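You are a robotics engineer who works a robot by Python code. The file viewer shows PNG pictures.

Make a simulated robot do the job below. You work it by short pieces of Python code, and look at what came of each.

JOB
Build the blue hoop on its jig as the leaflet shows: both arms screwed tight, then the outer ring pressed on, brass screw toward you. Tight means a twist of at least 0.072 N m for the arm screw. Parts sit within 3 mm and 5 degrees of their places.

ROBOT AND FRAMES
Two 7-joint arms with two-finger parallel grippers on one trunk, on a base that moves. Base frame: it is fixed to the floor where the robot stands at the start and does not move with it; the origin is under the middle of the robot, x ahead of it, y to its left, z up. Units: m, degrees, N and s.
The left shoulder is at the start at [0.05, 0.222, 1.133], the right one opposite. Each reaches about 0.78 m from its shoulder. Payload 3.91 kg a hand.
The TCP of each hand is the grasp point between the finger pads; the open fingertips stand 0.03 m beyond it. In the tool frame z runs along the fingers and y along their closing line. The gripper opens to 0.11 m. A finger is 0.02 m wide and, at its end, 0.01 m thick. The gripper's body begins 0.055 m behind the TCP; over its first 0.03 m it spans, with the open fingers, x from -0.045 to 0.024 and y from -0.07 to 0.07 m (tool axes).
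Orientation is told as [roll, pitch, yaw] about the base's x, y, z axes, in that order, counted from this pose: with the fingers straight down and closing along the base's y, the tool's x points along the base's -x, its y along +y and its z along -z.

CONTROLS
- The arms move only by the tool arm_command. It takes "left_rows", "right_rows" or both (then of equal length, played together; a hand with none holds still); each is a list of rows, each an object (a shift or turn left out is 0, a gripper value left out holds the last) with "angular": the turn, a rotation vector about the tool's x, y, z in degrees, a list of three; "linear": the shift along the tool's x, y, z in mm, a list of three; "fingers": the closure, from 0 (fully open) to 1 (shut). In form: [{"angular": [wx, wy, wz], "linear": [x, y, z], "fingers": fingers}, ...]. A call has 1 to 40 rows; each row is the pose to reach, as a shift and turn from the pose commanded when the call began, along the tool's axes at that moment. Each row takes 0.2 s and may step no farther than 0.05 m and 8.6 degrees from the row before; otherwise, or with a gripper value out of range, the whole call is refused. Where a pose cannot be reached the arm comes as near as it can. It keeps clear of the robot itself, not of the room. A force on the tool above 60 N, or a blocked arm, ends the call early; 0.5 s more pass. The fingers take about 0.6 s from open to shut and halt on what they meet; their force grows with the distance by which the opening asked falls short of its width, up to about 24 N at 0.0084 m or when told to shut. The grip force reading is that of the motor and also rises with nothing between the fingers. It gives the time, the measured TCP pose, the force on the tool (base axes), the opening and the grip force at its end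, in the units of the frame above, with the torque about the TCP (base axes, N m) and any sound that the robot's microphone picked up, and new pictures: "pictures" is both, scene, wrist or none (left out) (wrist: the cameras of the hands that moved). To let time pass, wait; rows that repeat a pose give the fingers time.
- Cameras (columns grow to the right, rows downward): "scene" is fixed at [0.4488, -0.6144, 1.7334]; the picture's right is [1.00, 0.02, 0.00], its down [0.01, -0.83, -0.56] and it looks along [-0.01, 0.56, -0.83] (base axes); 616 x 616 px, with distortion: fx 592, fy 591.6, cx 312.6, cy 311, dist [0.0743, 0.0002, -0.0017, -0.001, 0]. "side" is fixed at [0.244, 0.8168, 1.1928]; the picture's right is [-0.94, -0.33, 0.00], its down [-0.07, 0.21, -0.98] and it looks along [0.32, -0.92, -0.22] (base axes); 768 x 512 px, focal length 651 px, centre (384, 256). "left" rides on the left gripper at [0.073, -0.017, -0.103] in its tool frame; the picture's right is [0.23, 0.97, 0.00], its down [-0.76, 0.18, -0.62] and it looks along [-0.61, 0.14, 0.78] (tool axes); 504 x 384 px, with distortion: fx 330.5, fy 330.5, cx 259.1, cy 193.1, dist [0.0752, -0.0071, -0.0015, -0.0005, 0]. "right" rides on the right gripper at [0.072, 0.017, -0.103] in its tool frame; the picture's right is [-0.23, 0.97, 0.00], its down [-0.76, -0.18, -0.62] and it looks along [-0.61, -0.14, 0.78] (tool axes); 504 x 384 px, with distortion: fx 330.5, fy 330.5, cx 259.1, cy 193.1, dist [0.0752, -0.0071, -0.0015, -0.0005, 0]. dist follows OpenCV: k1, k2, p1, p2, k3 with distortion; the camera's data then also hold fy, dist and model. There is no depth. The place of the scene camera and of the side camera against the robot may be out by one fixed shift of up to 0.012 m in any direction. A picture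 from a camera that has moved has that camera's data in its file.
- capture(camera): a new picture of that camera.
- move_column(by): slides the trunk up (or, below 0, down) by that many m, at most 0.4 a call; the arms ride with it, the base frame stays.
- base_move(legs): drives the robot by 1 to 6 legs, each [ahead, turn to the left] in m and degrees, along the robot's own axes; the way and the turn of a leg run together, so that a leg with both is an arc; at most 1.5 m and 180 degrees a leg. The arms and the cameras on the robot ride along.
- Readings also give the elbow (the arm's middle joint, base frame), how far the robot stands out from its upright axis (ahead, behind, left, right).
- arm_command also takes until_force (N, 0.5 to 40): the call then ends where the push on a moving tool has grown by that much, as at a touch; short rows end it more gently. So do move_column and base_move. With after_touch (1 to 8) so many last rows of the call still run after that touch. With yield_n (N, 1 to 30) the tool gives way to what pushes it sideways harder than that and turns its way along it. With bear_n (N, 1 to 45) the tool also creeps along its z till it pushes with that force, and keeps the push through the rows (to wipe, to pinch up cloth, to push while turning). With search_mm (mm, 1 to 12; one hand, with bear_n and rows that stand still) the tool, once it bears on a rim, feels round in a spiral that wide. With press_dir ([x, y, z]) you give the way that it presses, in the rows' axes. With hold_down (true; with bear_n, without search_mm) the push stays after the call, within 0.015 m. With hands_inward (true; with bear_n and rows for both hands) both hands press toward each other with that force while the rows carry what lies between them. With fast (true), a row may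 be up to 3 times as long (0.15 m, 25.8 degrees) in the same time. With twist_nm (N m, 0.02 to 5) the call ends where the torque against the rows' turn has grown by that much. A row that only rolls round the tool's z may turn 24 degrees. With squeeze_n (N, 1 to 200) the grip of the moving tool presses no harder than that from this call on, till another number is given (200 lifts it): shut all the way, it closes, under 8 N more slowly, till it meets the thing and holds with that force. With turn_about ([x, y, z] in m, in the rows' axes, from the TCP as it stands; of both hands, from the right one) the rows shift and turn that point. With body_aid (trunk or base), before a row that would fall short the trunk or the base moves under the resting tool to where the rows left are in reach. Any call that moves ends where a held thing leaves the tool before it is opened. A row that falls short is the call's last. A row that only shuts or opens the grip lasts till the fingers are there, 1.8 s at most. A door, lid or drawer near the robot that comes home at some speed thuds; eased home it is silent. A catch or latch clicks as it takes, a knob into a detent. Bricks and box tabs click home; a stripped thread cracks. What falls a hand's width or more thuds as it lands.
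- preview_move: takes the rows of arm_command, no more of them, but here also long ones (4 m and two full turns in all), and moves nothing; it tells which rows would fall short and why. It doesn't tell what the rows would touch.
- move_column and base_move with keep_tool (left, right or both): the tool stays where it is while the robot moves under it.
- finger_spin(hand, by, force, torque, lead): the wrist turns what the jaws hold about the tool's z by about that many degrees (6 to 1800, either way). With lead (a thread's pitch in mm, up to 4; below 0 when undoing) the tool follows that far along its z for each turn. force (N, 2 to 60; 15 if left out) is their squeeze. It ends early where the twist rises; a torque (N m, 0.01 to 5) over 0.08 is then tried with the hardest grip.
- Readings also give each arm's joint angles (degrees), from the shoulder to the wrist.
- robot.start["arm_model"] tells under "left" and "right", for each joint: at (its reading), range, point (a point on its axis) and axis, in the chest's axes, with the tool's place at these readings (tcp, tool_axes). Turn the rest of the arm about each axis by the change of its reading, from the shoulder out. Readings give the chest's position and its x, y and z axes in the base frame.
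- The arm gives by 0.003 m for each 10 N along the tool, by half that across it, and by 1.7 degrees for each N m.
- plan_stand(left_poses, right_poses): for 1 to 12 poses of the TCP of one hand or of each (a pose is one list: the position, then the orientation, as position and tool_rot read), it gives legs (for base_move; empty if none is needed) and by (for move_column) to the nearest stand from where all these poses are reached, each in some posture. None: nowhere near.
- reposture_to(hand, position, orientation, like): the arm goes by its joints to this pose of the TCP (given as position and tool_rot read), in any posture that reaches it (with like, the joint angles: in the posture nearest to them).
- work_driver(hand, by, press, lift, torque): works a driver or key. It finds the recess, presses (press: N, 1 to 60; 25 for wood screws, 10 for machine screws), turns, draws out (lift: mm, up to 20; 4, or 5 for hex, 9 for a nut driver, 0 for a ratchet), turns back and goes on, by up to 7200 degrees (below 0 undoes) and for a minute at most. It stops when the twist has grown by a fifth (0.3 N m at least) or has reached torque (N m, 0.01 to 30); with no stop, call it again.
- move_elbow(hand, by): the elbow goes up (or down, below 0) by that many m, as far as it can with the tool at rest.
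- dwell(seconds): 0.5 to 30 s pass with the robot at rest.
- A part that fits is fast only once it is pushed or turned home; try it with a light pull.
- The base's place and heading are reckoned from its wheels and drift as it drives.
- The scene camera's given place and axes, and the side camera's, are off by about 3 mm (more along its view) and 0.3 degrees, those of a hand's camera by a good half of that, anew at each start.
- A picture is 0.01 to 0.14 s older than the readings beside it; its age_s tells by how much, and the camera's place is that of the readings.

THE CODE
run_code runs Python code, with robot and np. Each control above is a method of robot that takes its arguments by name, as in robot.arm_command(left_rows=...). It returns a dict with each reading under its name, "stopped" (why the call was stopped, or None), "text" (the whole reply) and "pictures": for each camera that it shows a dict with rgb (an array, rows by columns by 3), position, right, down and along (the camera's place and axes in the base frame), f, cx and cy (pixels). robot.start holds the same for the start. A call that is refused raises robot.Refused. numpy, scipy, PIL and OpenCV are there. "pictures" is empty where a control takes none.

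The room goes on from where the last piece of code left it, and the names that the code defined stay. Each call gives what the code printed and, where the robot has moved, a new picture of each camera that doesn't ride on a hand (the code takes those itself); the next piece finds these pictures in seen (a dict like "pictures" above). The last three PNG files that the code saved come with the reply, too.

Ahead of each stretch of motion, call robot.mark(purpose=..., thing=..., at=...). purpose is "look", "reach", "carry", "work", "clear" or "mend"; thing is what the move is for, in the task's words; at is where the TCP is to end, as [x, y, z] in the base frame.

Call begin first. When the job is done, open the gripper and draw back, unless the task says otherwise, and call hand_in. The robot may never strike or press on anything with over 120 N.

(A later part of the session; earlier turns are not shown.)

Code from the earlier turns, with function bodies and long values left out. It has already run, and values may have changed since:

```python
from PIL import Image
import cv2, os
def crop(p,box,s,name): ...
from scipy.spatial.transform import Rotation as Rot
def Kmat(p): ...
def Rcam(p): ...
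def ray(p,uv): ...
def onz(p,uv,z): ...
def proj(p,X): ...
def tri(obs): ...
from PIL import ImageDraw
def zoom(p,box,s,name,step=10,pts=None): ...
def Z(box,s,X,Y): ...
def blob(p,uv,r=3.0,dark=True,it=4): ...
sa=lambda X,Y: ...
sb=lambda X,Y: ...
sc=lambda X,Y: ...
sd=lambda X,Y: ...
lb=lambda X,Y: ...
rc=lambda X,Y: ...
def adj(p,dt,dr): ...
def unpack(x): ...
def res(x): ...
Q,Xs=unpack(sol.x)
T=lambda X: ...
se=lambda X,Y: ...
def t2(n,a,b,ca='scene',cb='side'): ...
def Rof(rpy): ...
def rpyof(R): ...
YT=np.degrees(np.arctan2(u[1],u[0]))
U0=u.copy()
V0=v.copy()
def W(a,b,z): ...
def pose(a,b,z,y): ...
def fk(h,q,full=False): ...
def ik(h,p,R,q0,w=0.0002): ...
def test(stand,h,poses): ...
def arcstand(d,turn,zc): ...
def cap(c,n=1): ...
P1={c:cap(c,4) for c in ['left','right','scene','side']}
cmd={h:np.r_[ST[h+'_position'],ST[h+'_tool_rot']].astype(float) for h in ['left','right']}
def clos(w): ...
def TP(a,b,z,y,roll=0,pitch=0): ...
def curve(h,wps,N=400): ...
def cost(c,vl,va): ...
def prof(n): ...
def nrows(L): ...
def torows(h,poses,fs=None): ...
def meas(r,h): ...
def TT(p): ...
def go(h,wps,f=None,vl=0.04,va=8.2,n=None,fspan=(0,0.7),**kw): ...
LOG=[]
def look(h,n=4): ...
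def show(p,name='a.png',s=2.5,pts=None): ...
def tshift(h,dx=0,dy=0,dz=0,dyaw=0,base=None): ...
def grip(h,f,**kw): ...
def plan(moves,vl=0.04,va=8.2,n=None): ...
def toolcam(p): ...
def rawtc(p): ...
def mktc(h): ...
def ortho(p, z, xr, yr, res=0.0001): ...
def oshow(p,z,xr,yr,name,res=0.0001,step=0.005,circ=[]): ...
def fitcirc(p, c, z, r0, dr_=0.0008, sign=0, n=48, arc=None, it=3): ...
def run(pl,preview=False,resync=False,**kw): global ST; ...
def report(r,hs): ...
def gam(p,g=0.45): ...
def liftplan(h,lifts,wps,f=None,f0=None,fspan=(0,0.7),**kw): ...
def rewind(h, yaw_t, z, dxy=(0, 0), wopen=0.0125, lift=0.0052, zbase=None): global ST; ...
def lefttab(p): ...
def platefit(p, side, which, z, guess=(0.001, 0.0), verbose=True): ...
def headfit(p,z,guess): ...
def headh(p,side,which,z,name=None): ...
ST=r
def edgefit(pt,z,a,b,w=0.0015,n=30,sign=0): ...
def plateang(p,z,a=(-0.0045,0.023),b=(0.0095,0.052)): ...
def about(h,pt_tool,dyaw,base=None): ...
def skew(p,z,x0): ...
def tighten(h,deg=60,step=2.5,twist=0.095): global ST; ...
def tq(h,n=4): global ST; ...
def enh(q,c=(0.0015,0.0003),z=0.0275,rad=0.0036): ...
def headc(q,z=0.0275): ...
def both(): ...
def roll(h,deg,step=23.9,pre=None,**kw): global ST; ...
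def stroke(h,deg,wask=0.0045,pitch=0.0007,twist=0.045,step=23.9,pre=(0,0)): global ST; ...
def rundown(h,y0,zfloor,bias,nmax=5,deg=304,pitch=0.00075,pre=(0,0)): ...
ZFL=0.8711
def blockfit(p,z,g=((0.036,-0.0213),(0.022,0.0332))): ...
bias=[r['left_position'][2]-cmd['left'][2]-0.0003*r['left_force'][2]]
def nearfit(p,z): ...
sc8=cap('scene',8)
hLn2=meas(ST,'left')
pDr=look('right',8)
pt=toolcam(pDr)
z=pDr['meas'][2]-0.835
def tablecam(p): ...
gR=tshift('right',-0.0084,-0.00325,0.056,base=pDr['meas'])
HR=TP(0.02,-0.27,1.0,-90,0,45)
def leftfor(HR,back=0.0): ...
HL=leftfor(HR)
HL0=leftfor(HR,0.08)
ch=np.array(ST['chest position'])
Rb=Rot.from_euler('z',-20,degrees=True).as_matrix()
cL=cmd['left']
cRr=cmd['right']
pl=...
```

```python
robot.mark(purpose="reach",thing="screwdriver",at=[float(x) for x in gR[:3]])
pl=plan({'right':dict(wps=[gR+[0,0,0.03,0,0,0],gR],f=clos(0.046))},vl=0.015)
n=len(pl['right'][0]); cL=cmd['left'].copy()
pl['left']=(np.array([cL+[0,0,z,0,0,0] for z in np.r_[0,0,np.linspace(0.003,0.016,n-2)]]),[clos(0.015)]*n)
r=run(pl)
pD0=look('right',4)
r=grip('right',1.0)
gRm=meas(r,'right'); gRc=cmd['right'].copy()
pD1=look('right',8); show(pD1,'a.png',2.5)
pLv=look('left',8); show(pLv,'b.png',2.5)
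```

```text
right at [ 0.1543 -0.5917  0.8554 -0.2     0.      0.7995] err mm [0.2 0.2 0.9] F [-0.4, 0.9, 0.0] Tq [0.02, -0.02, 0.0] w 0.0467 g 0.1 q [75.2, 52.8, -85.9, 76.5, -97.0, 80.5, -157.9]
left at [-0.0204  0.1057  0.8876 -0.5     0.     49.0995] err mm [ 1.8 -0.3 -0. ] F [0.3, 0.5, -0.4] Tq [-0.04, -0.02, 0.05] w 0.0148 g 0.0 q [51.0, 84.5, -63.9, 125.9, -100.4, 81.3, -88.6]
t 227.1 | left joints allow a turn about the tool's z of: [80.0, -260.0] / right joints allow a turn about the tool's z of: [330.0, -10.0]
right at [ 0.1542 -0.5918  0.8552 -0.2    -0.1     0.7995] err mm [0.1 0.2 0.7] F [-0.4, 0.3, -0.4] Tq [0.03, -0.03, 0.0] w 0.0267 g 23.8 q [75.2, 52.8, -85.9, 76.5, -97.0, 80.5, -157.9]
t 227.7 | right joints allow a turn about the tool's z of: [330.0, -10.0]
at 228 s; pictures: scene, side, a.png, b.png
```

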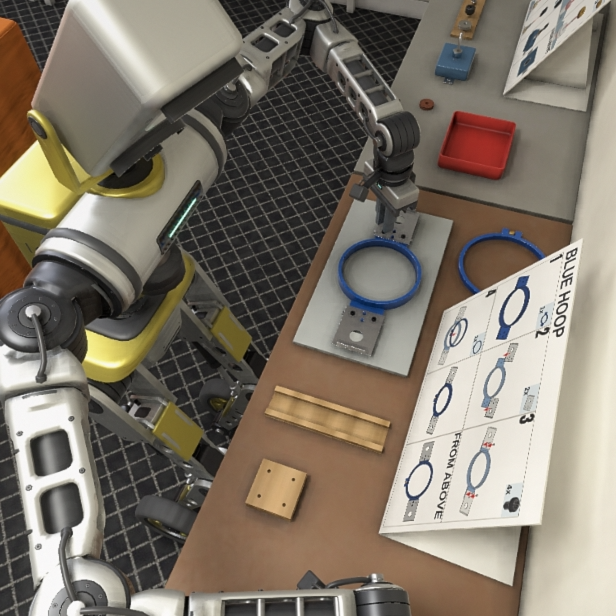

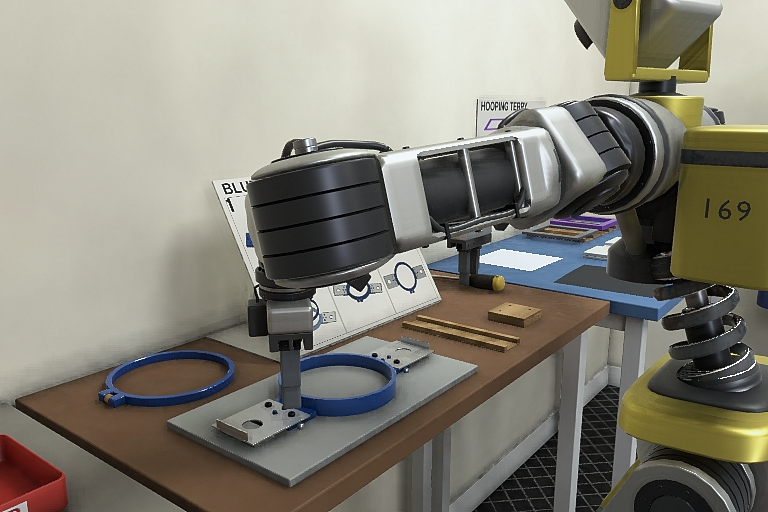

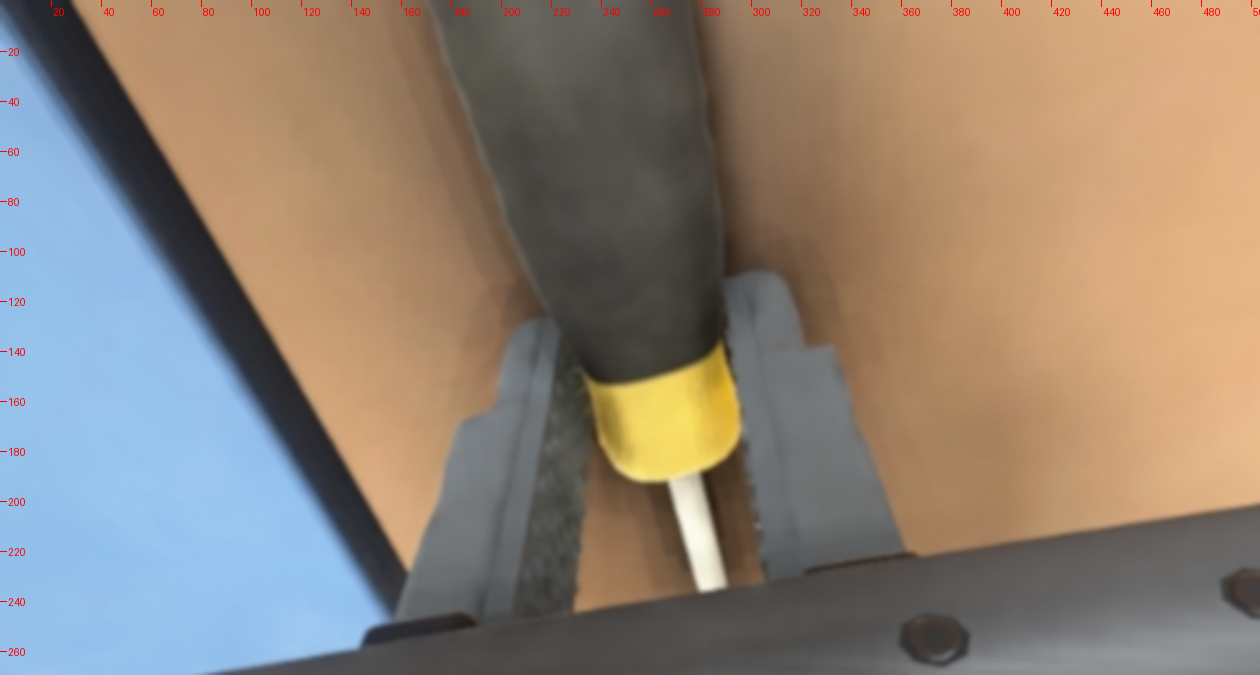

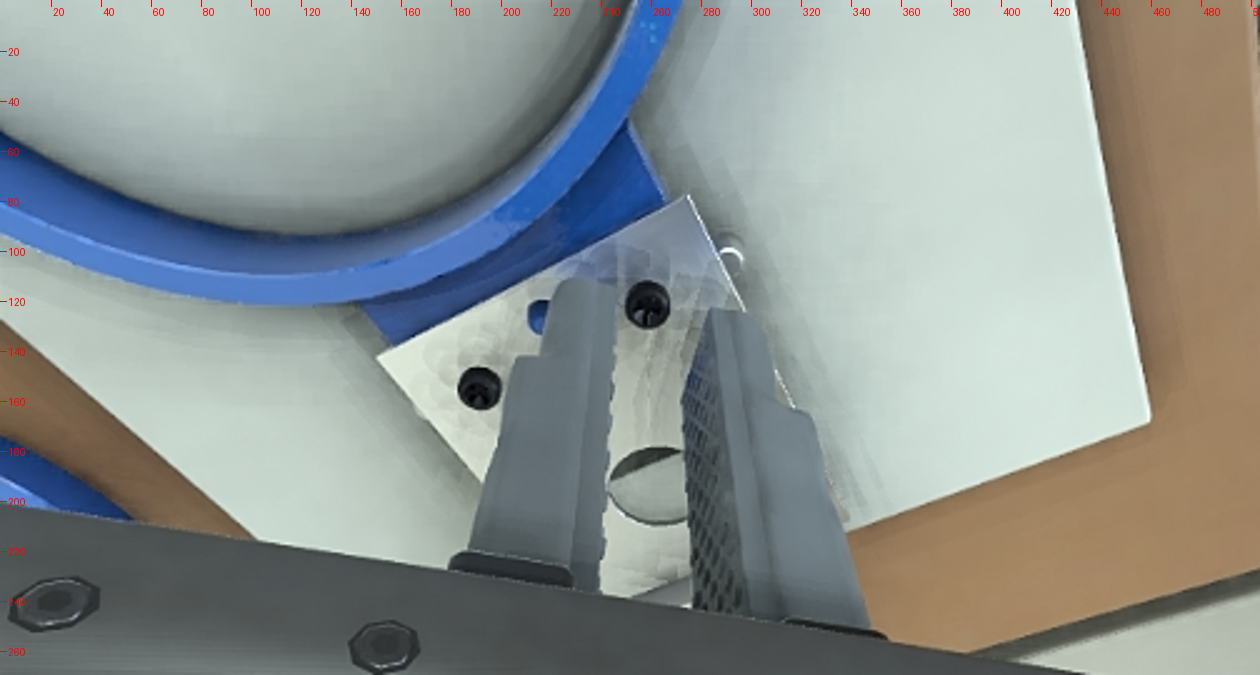

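```python
m=meas(ST,'left'); cmd['left']=np.r_[m[:3],-0.5,0.0,m[5]]
cL=cmd['left'].copy(); cRr=cmd['right'].copy()
mv={'left':dict(wps=[cL+[0,0,0.08,0,0,8],HL0+[0,0.06,0.01,-12,0,-15],HL0],f=clos(0.052)),
    'right':dict(wps=[cRr+[0,0,0.07,0,0,0],TP(0.04,-0.50,1.0,-50,0,18),HR])}
pl=plan(mv)
for q in pl['right'][0][::2]: print(TT(q),'tip',T(q[:3]+Rof(q[3:])@np.array([-0.12,0,0.0185])))
pv=run(pl,preview=True)
if 'every row' in pv['text']:
    robot.mark(purpose="carry",thing="screwdriver to the left hand, to be held from behind",at=[float(x) for x in HR[:3]])
    r=run(pl)
    pHL=look('left',8); pHR=look('right',8); show(pHL,'a.png',3); show(pHR,'b.png',2.5)
```

```text
[ 0.1538 -0.5917  0.8656  0.      0.0598  0.7304] tip [ 0.2738 -0.5902  0.847 ]
[ 0.1392 -0.5799  0.9177  0.      2.3626 -5.7812] tip [ 0.2577 -0.5919  0.8943]
[  0.1125  -0.5584   0.9506   0.       6.5761 -17.6961] tip [ 0.224  -0.594   0.9185]
[  0.0865  -0.5355   0.9691   0.      10.8946 -29.5723] tip [ 0.1859 -0.5919  0.9283]
[  0.0662  -0.5019   0.9815   0.      16.0168 -41.1229] tip [ 0.1492 -0.5744  0.9306]
[  0.0508  -0.4593   0.9898   0.      21.8004 -52.3585] tip [ 0.1146 -0.5421  0.9281]
[  0.039   -0.4105   0.9952   0.      28.0458 -63.3447] tip [ 0.0826 -0.4974  0.9225]
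[  0.0298  -0.357    0.9984   0.      34.6345 -74.1289] tip [ 0.0539 -0.4419  0.915 ]
[  0.0228  -0.2998   0.9998   0.      41.4896 -84.7458] tip [ 0.0299 -0.3771  0.9065]
[  0.02  -0.27   1.     0.    45.   -90.  ] tip [ 0.02   -0.3418  0.9021]
19 rows; every row is in reach
left at [  0.0202  -0.1684   1.0776  44.8      0.     179.7995] err mm [-0.7 -2.7 -0.5] F [0.5, -0.2, 0.6] Tq [-0.04, 0.0, -0.03] w 0.0521 g 0.0 q [84.1, 54.4, -69.2, 121.7, -67.5, 63.7, 66.6]
right at [  0.0201  -0.2686   1.0018  -0.3     45.1    -90.1005] err mm [0.5 1.3 1.8] F [0.6, 0.4, -1.3] Tq [-0.04, 0.03, -0.01] w 0.0267 g 23.7 q [78.2, 48.1, -78.7, 120.7, -78.2, 53.9, -24.4]
t 231.9 | left joints allow a turn about the tool's z of: [240.0, -110.0] / right joints allow a turn about the tool's z of: [200.0, -150.0]
at 232 s; pictures: scene, side, a.png, b.png
```

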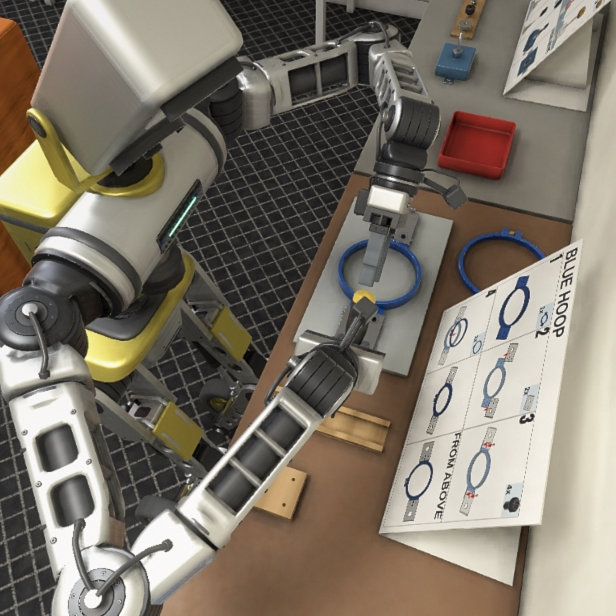

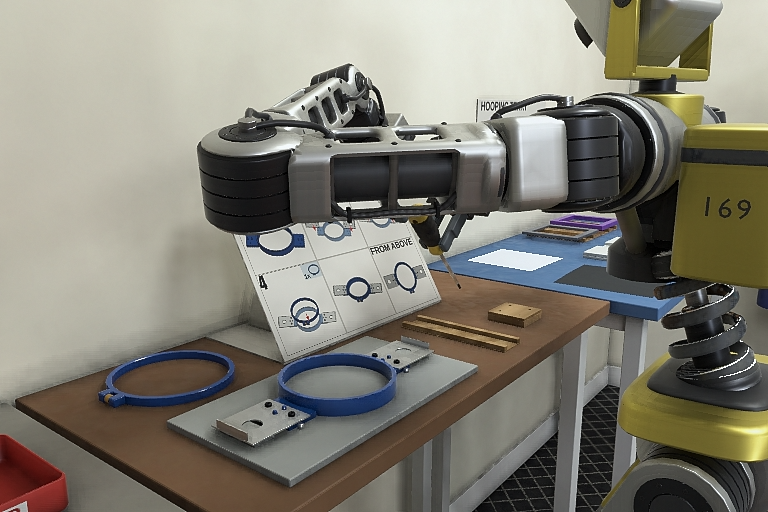

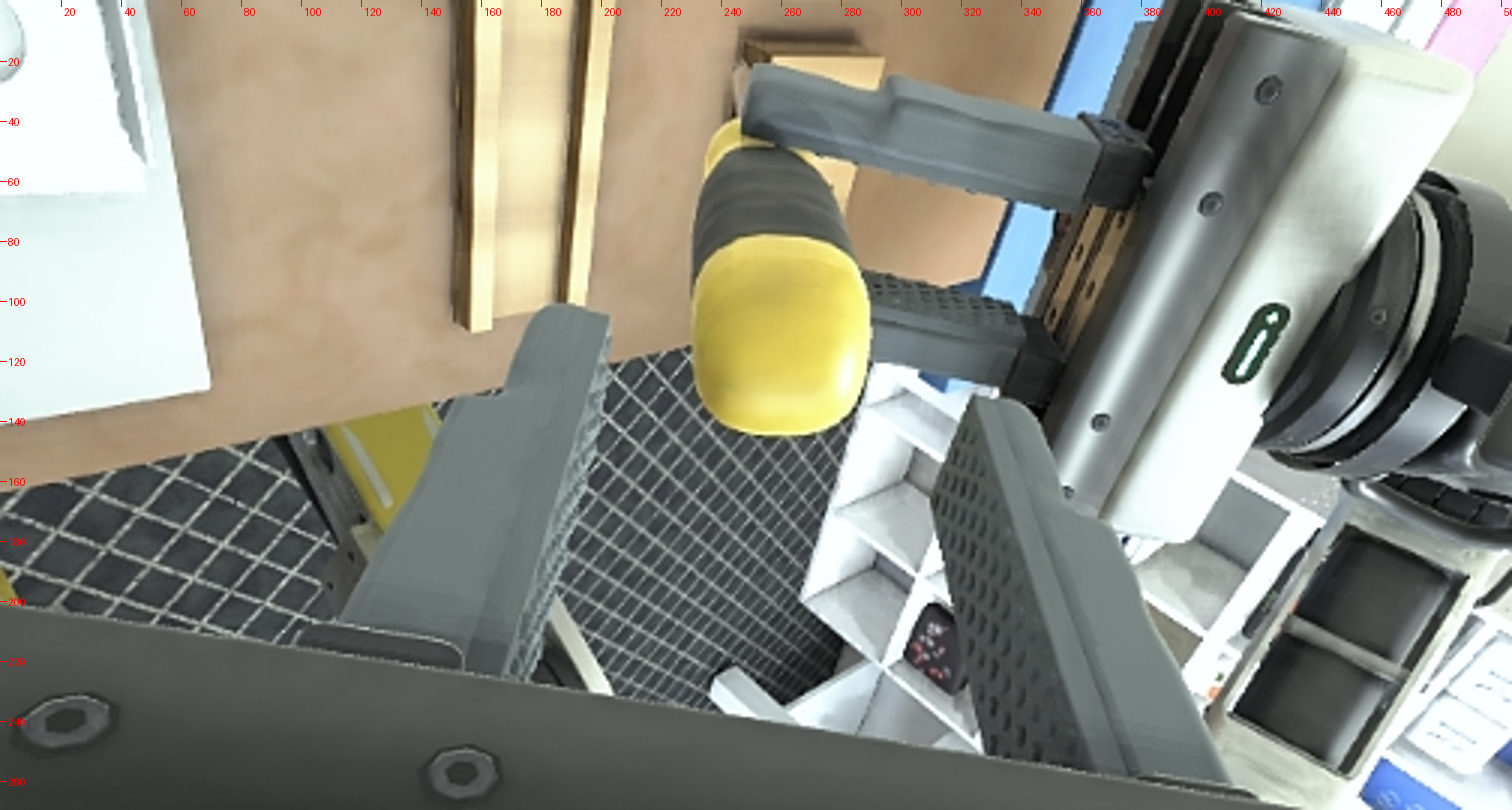

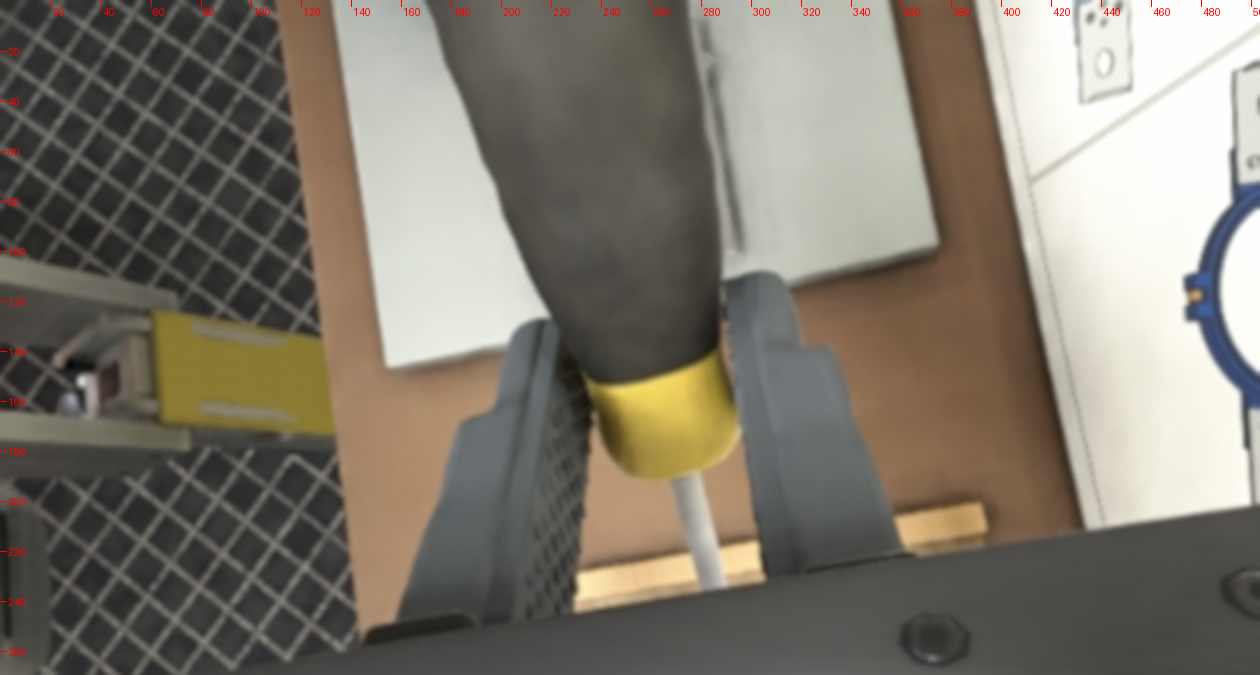

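```python
def t2w(m,X): return m[:3]+np.array(X)@Rof(m[3:]).T
def w2t(m,X): return (np.array(X)-m[:3])@Rof(m[3:])
mR=pHR['meas']; mL=pHL['meas']
axR=np.array([[x,0,0.0192] for x in np.linspace(0.082,-0.118,11)])
print(w2t(mL,t2w(mR,axR))[[0,5,10]]*1000)
def ring(x,r,n=40,e=3.0):
    a=np.linspace(0,2*np.pi,n); s=(np.abs(np.cos(a))**e+np.abs(np.sin(a))**e)**(-1/e)
    return np.c_[np.full(n,x),r*s*np.cos(a),0.0192+r*s*np.sin(a)]
fing_pts=np.array([[x,y*s,z] for s in(1,-1) for x in(-.0098,.0098) for y,z in[(0.0143,0.030),(0.0143,0.0),(0.0143,-0.03)]])
ptl=toolcam(pHL)
pts=np.vstack([axR,ring(0.060,0.015),ring(-0.008,0.013),fing_pts])
zoom(pHL,(210,10,370,160),8,'a.png',10,proj(ptl,w2t(mL,t2w(mR,pts))))
sd8=cap('side',8); zoom(sd8,(400,195,480,300),10,'b.png',10,proj(Q['side'],t2w(mR,axR)))
ptr=toolcam(pHR); oshow(ptr,0.0192,(-0.055,0.06),(-0.035,0.035),'c.png',0.00012)
```

```text
[[ -0.0431  -1.6876  42.3912]
 [  0.0801  -1.5131 142.391 ]
 [  0.2033  -1.3387 242.3908]]
at 232 s; pictures: a.png, b.png, c.png
```

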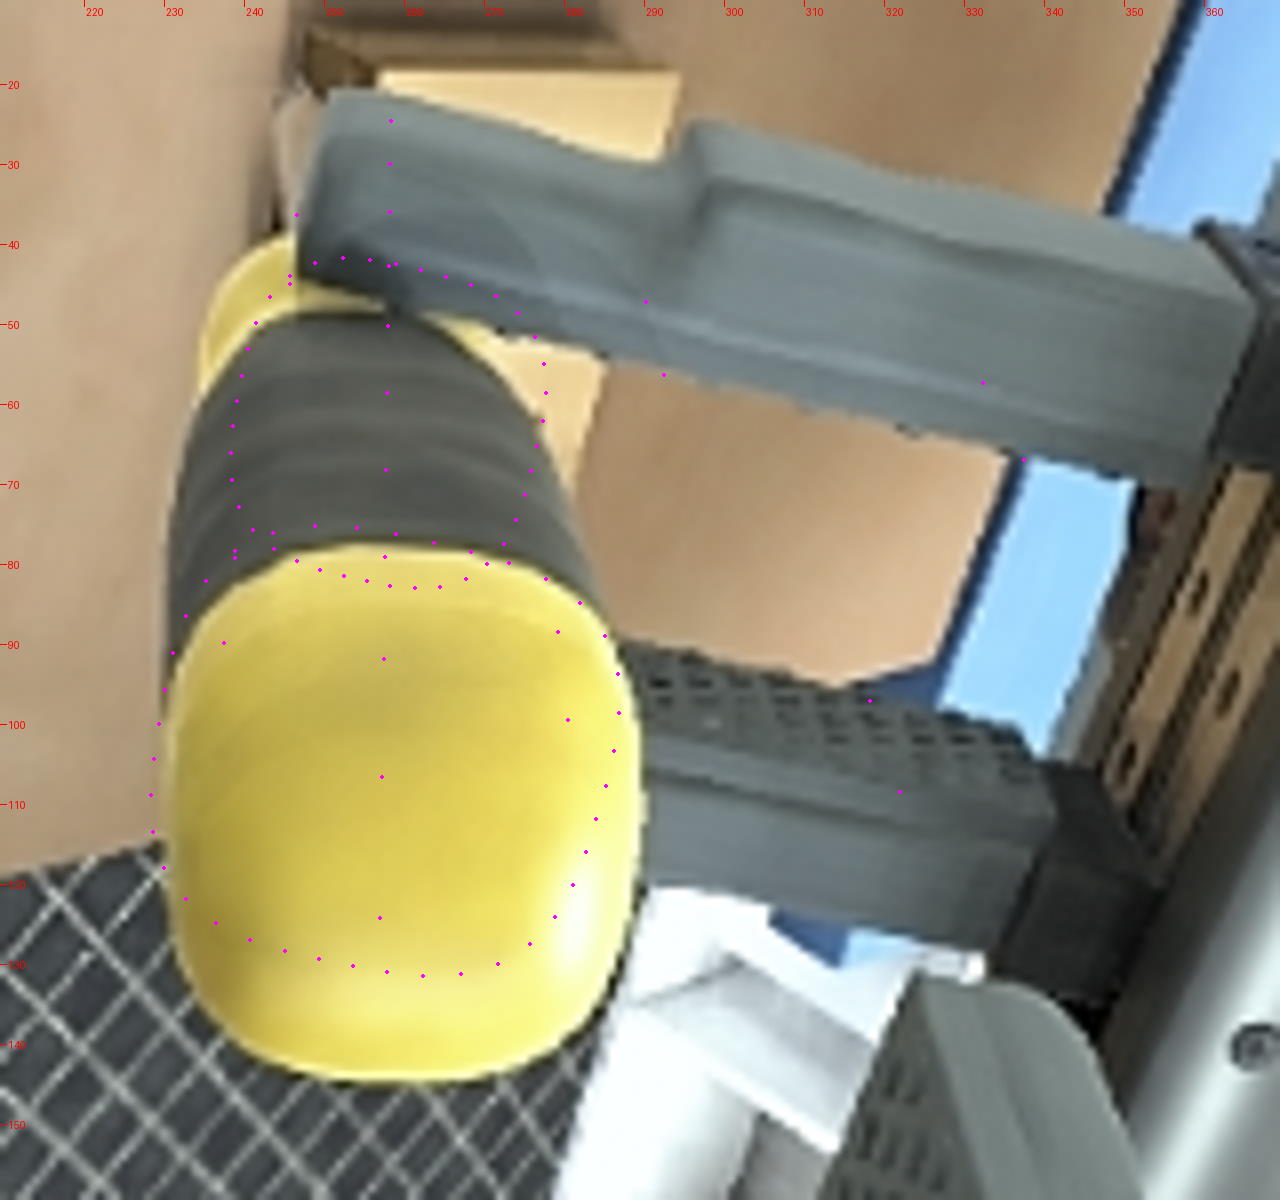

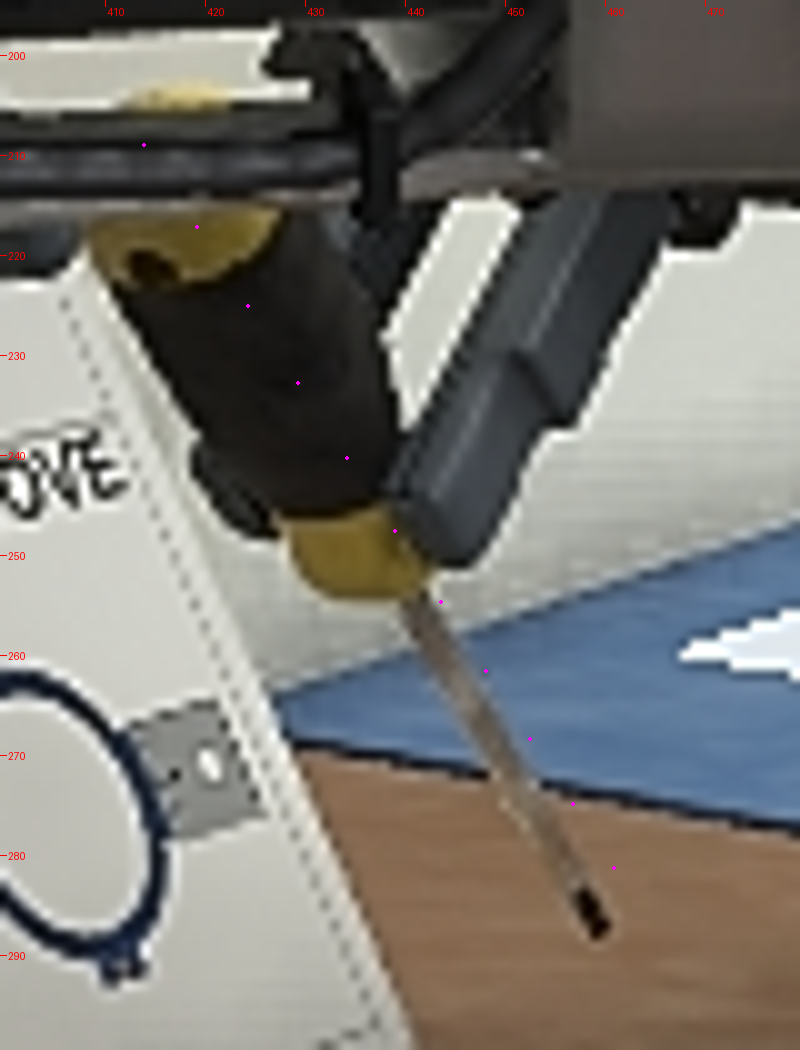

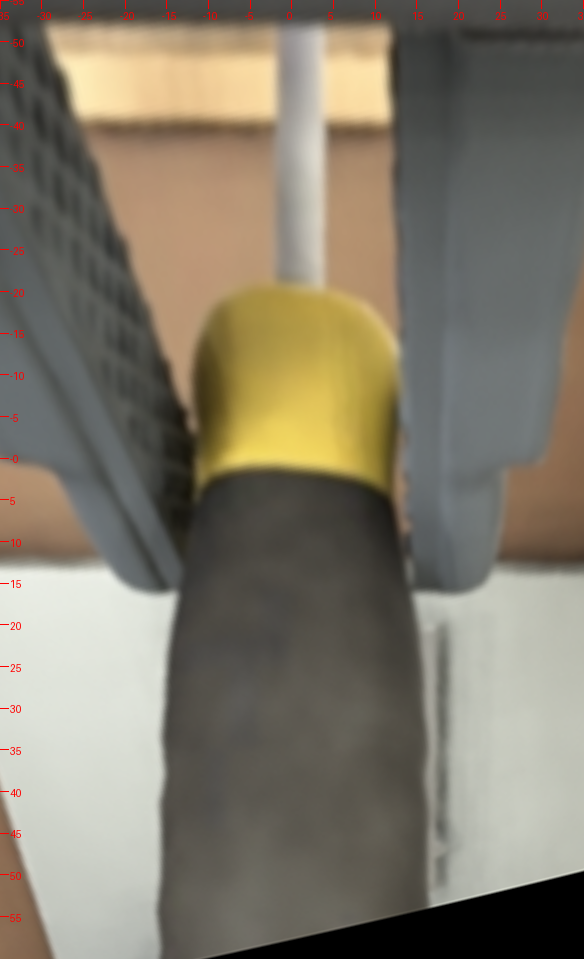

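```python
def onx(p,uv,x=0.0):
    o,v=ray(p,uv); return o+v*(x-o[0])/v[0]
def sideview(pt,x,zr,yr,name,res=0.0002,step=0.01,lines=()):
    zs=np.arange(zr[0],zr[1],res); ys=np.arange(yr[0],yr[1],res)
    Zz,Yy=np.meshgrid(zs,ys,indexing='xy'); G=np.stack([np.full(Zz.shape,x),Yy,Zz],-1).reshape(-1,3)
    uv=proj(pt,G).astype(np.float32).reshape(len(ys),len(zs),2); im=Image.fromarray(cv2.remap(pt['rgb'],uv[...,0],uv[...,1],cv2.INTER_CUBIC)); d=ImageDraw.Draw(im)
    for zz in np.arange(np.ceil(zr[0]/step)*step,zr[1],step): X=(zz-zr[0])/res; d.line([X,0,X,8],fill=(255,0,0)); d.text((X-5,10),f'{zz*1000:.0f}',fill=(255,0,0))
    for y in np.arange(np.ceil(yr[0]/0.005)*0.005,yr[1],0.005): Y=(y-yr[0])/res; d.line([0,Y,8,Y],fill=(255,0,0)); d.text((10,Y-5),f'{y*1000:.0f}',fill=(255,0,0))
    for (z1,y1,z2,y2) in lines: d.line([(z1-zr[0])/res,(y1-yr[0])/res,(z2-zr[0])/res,(y2-yr[0])/res],fill=(255,0,255))
    im.save(name)
for uv in [(259.75,111),(256.6,80),(254,56),(247,27)]: print(onx(ptl,uv)*1000)
sideview(ptl,0.0,(0.0,0.29),(-0.04,0.04),'a.png',lines=[(0,0,0.29,0)])
def onplane(p,uv,p0,n):
    o,v=ray(p,uv); return o+v*((p0-o)@n)/(v@n)
Rr=Rof(mR[3:])
sp=[w2t(mR,onplane(Q['side'],uv,mR[:3],Rr[:,1])) for uv in [(440.7,254),(457.7,283.3),(459.8,288.3)]]; print(np.array(sp)*1000)
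print(w2t(mL,t2w(mR,np.array(sp)))*1000)
```

```text
[ 0.     -0.311  57.7265]
[  0.      -2.2316 100.6588]
[  0.      -4.4078 146.4728]
[  0.     -11.6914 223.3658]
[[ -30.0591    0.       23.4463]
 [-111.6035   -0.       27.467 ]
 [-124.0983    0.       29.669 ]]
[[  0.0675  -5.7383 154.4575]
 [  0.1419  -9.6166 236.0088]
 [  0.1431 -11.7968 248.5073]]
at 232 s; pictures: a.png
```

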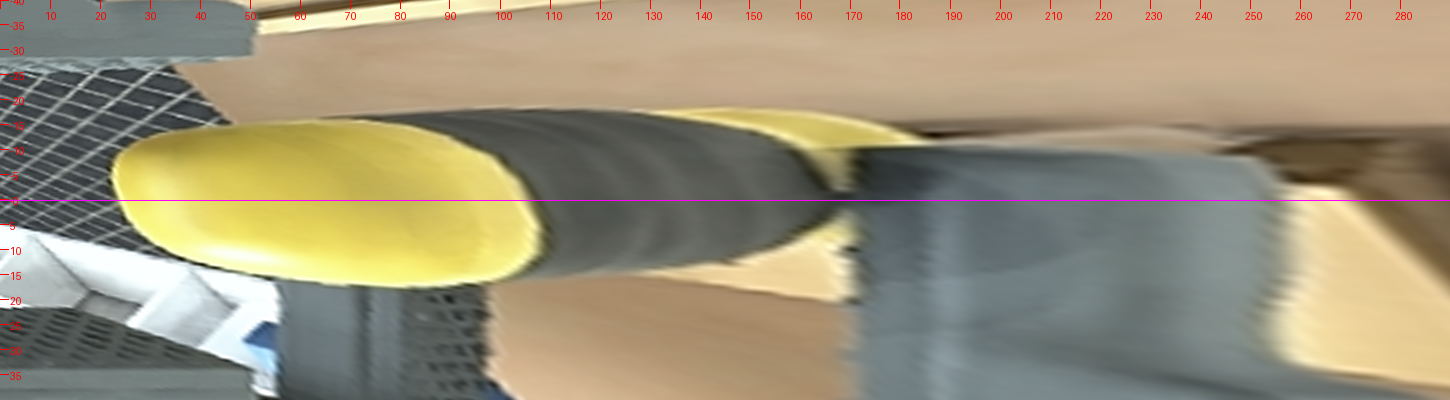

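```python
t=tshift('left',0,-0.0015,0.078); t[3]-=3.4
mid=tshift('left',0,0.0015,0.028); mid[3]-=3.4
robot.mark(purpose="reach",thing="screwdriver's handle from behind",at=[float(x) for x in t[:3]])
r=go('left',[mid,t],vl=0.022,f=clos(0.046))
pK0=look('left',4)
r=grip('left',1.0); print(r['right_force'],r['right_wrist_torque'])
HLc=cmd['left'].copy(); HLm=meas(r,'left'); HRm=meas(r,'right'); HRc=cmd['right'].copy()
pK1=look('left',8); pK1r=look('right',8); show(pK1,'a.png',2.5); show(pK1r,'b.png',2.5)
```

```text
left at [  0.0204  -0.2202   1.0214  41.5     -0.2    180.0995] err mm [ 0.3 -0.5 -0.5] F [-0.1, 0.3, -0.2] Tq [0.03, 0.03, 0.04] w 0.0459 g 0.0 q [81.4, 44.1, -76.7, 120.8, -81.4, 58.9, 75.1]
t 233.6 | left joints allow a turn about the tool's z of: [240.0, -100.0]
left at [  0.0204  -0.2206   1.0216  41.7     -0.1    180.0995] err mm [ 0.2 -0.9 -0.3] F [-0.8, 0.3, 0.0] Tq [-0.01, 0.01, -0.01] w 0.029 g 24.2 q [81.4, 44.1, -76.7, 120.9, -81.4, 58.8, 75.1]
t 234.3 | left joints allow a turn about the tool's z of: [240.0, -100.0]
[0.4, 0.5, -1.1] [-0.04, -0.02, 0.01]
at 234 s; pictures: scene, side, a.png, b.png
```

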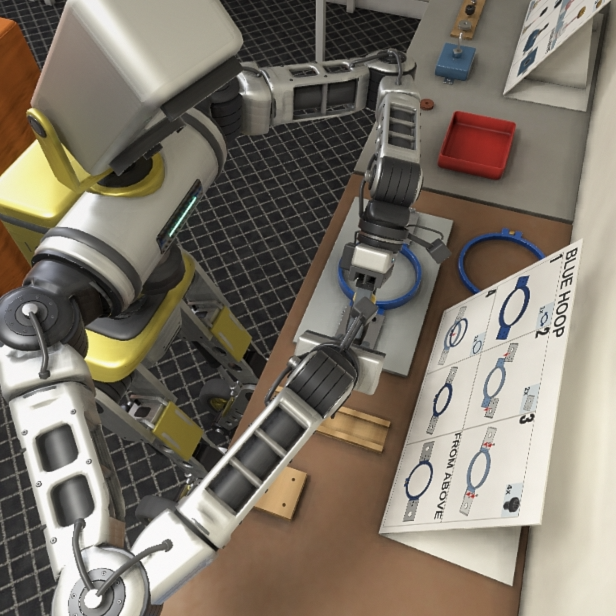

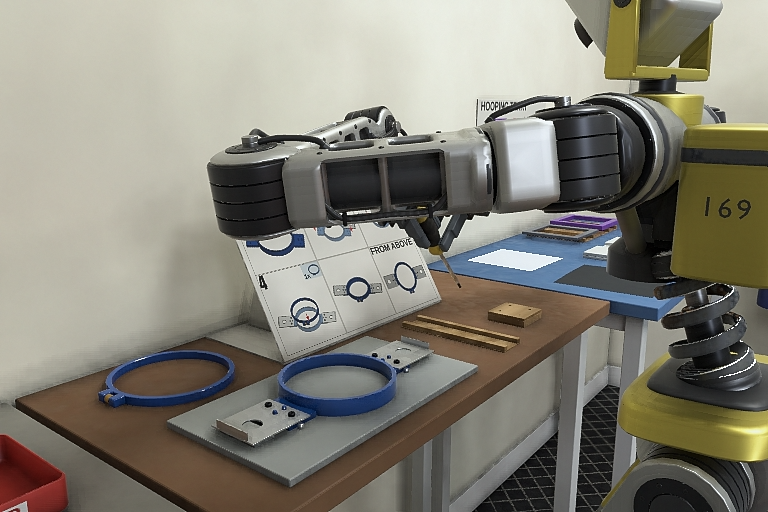

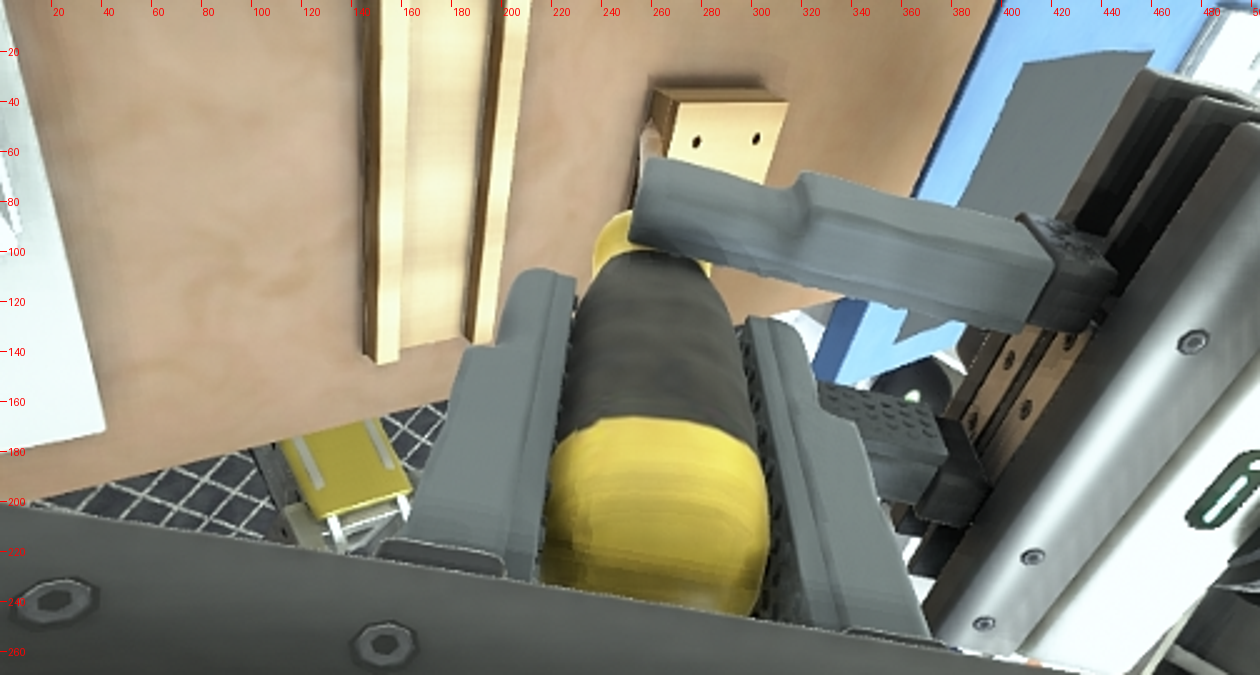

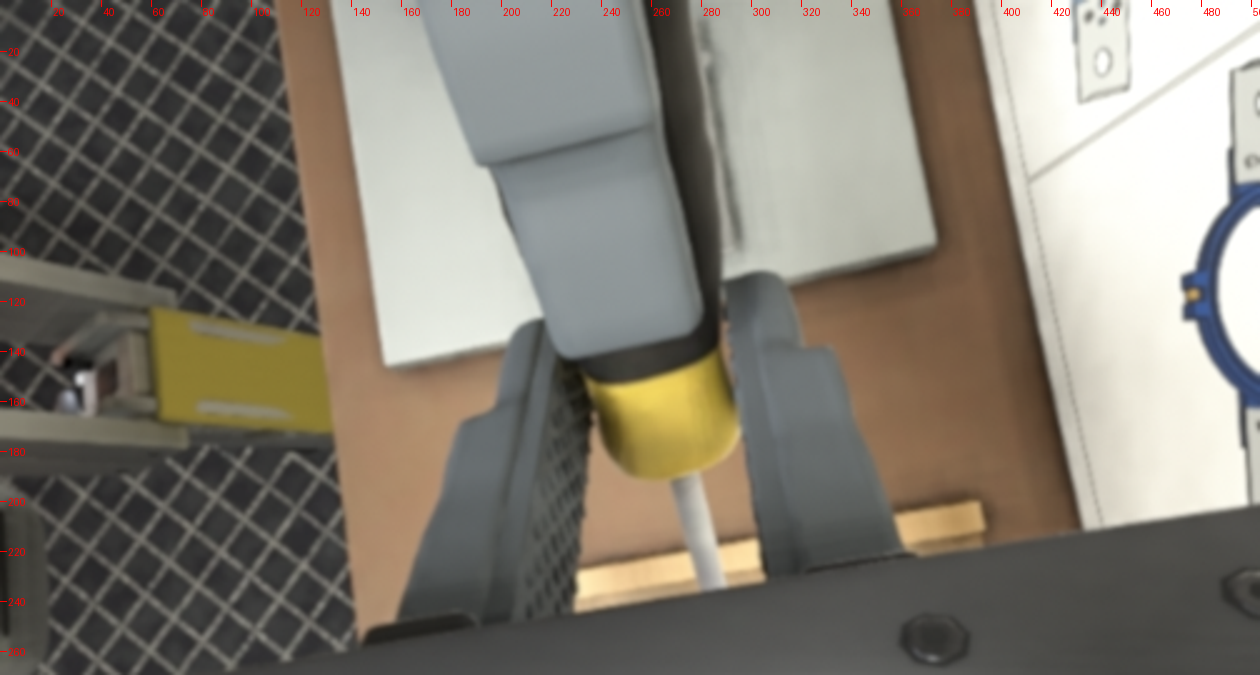

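```python
robot.mark(purpose="clear",thing="screwdriver, passed to the left hand",at=[float(x) for x in tshift('right',0,0,-0.055)[:3]])
f1=clos(0.046)
r=run({'right':(np.array([tshift('right',0,0,-z) for z in (0,0.004,0.016,0.034,0.049,0.055)]),[f1]*6)})
pK2=look('left',4)
hovA=TP(-0.019,-0.1043,1.028,180); c=cmd['left']
robot.mark(purpose="carry",thing="screwdriver to the right arm's near screw",at=[float(x) for x in hovA[:3]-[0,0,0.008]])
pl=plan({'left':dict(wps=[TP(0.0,-0.14,1.075,180,16,0),hovA])},vl=0.03,va=6)
print(np.array([T(q[:3]+Rof(q[3:])[:,2]*0.17) for q in pl['left'][0]]))
r=run(pl)
pT=look('left',8); show(pT,'a.png',3)
sd8=cap('side',8); zoom(sd8,(355,325,435,385),14,'b.png',5)
```

```text
right at [  0.0207  -0.3075   1.0406  -0.2     45.1    -90.0005] err mm [1.1 1.1 1.7] F [0.5, 0.8, 1.3] Tq [-0.04, -0.01, 0.03] w 0.0457 g 0.2 q [80.8, 54.8, -73.3, 121.2, -69.1, 60.1, -29.2]
t 236.2 | right joints allow a turn about the tool's z of: [250.0, -140.0]
[[ 0.0183 -0.3214  0.895 ]
 [ 0.0145 -0.2956  0.8949]
 [ 0.0097 -0.2637  0.894 ]
 [ 0.0046 -0.2314  0.8918]
 [-0.0007 -0.199   0.8878]
 [-0.0064 -0.1667  0.8816]
 [-0.0124 -0.1351  0.8721]
 [-0.0171 -0.1126  0.8624]
 [-0.019  -0.1043  0.858 ]]
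left at [ -0.0192  -0.1049   1.0286  -0.1      0.     179.8995] err mm [-0.4 -0.5  0.6] F [0.4, -0.9, -0.2] Tq [0.02, -0.01, -0.04] w 0.029 g 24.0 q [98.7, 44.0, -84.3, 127.1, -77.9, 95.6, 84.9]
t 238.5 | left joints allow a turn about the tool's z of: [260.0, -90.0]
at 238 s; pictures: scene, side, a.png, b.png
```

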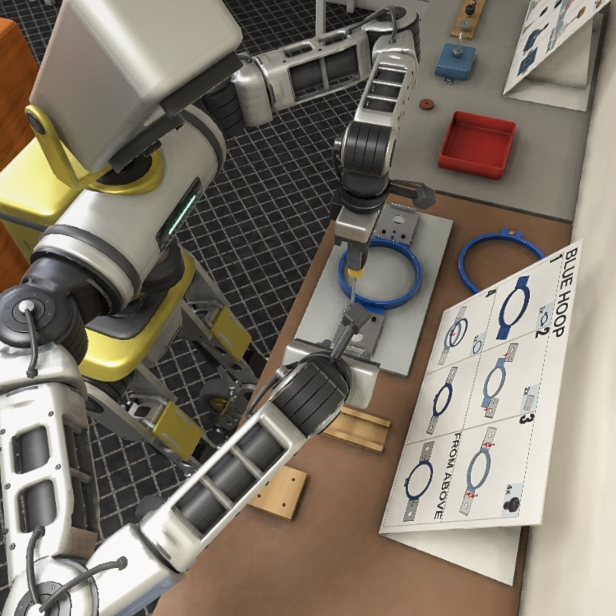

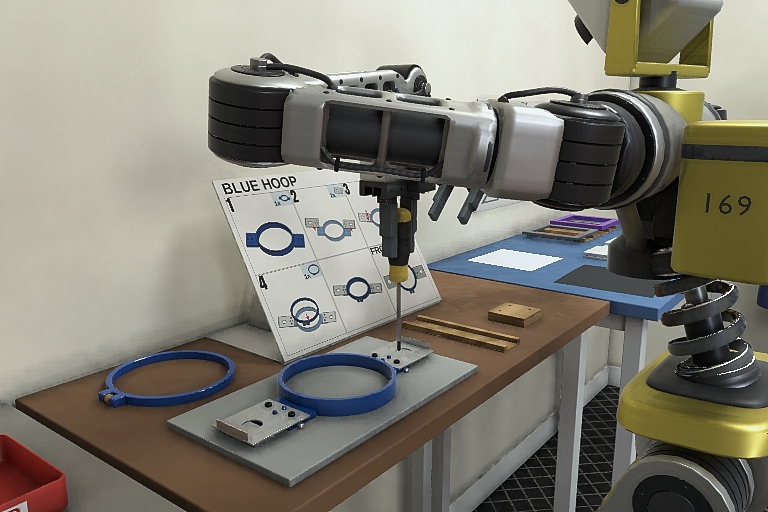

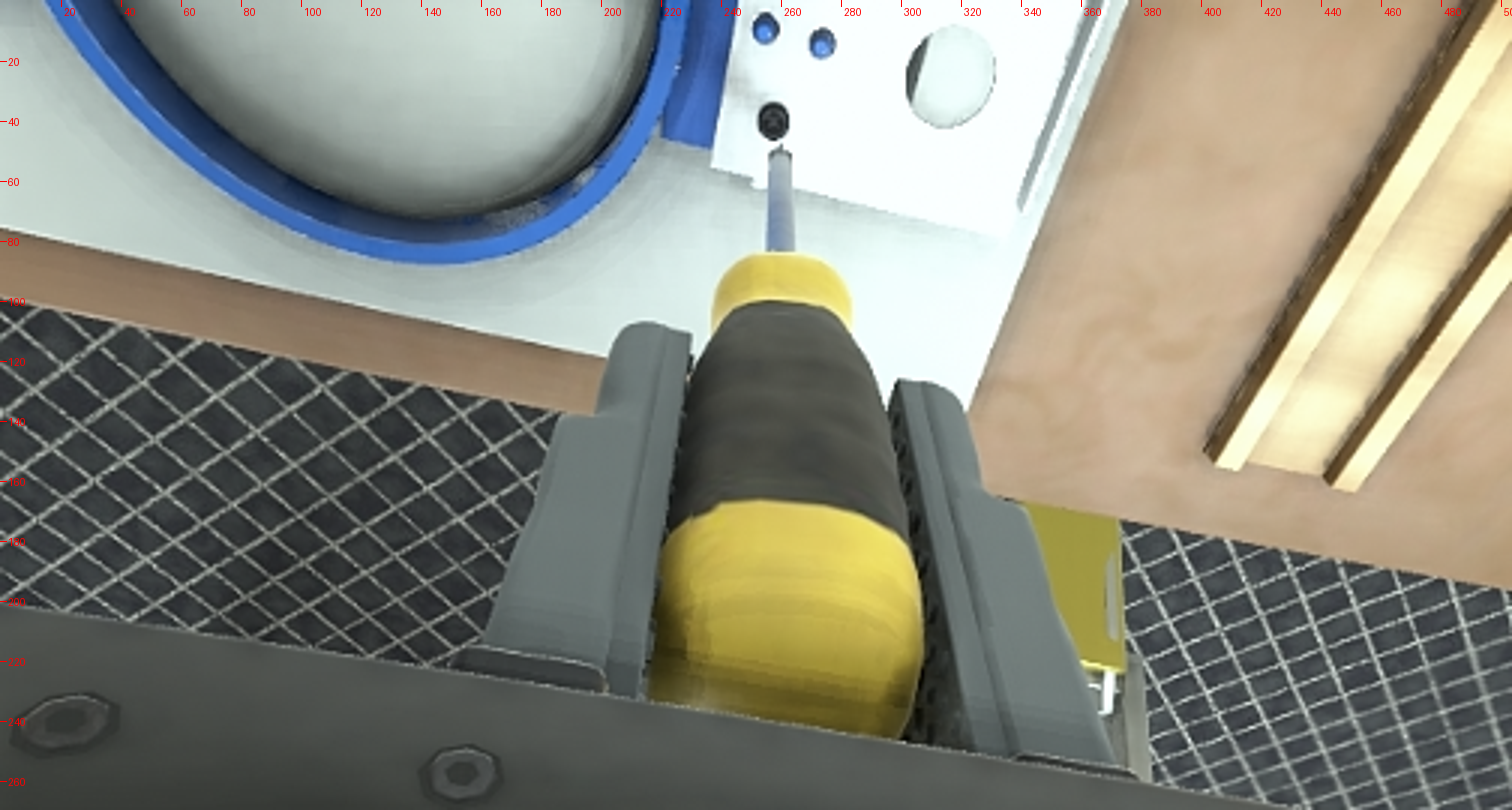

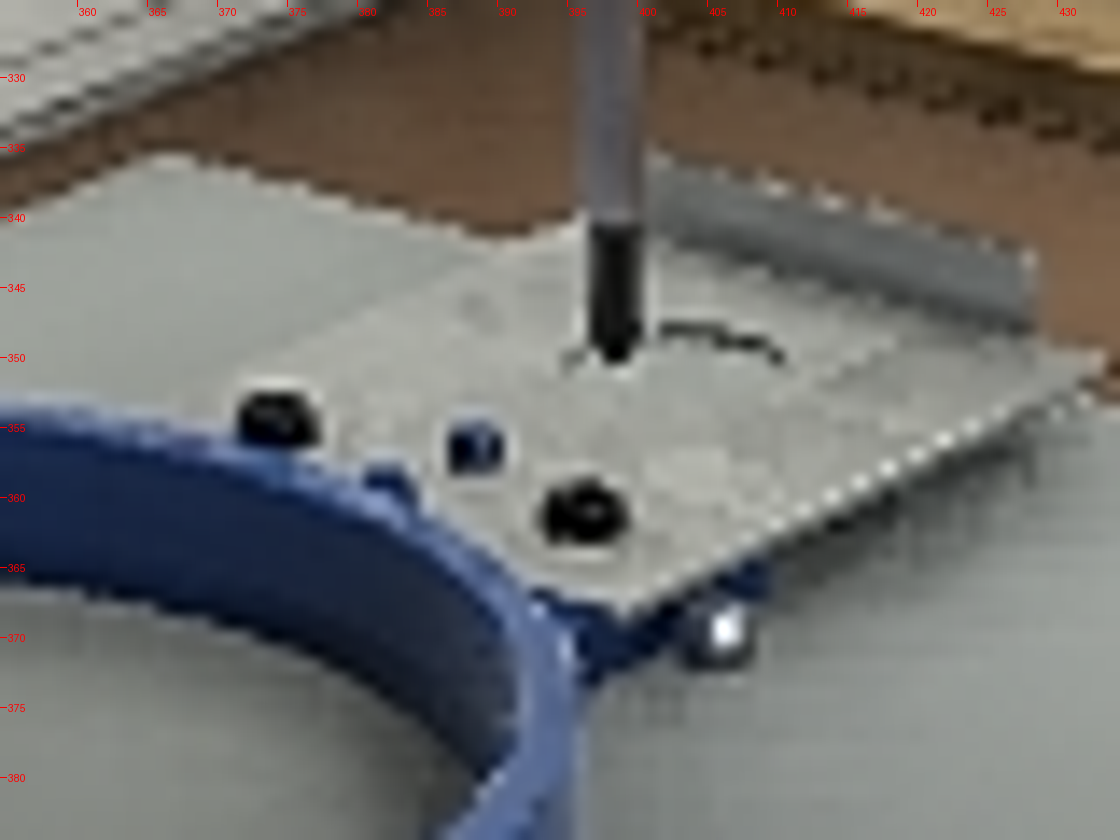

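```python
pT2=look('left',6); sS=cap('side',6); sC=cap('scene',6)
show(pT2,'a.png',2)
a=zoom(pT2,(225,15,295,85),10,None,10)
b=zoom(sS,(370,325,430,385),11.6,None,10)
im=Image.new('RGB',(1400,700)); im.paste(a,(0,0)); im.paste(b,(700,0)); im.save('b.png')
show(sC,'c.png',1.6)
```

```text
at 238 s; pictures: a.png, b.png, c.png
```

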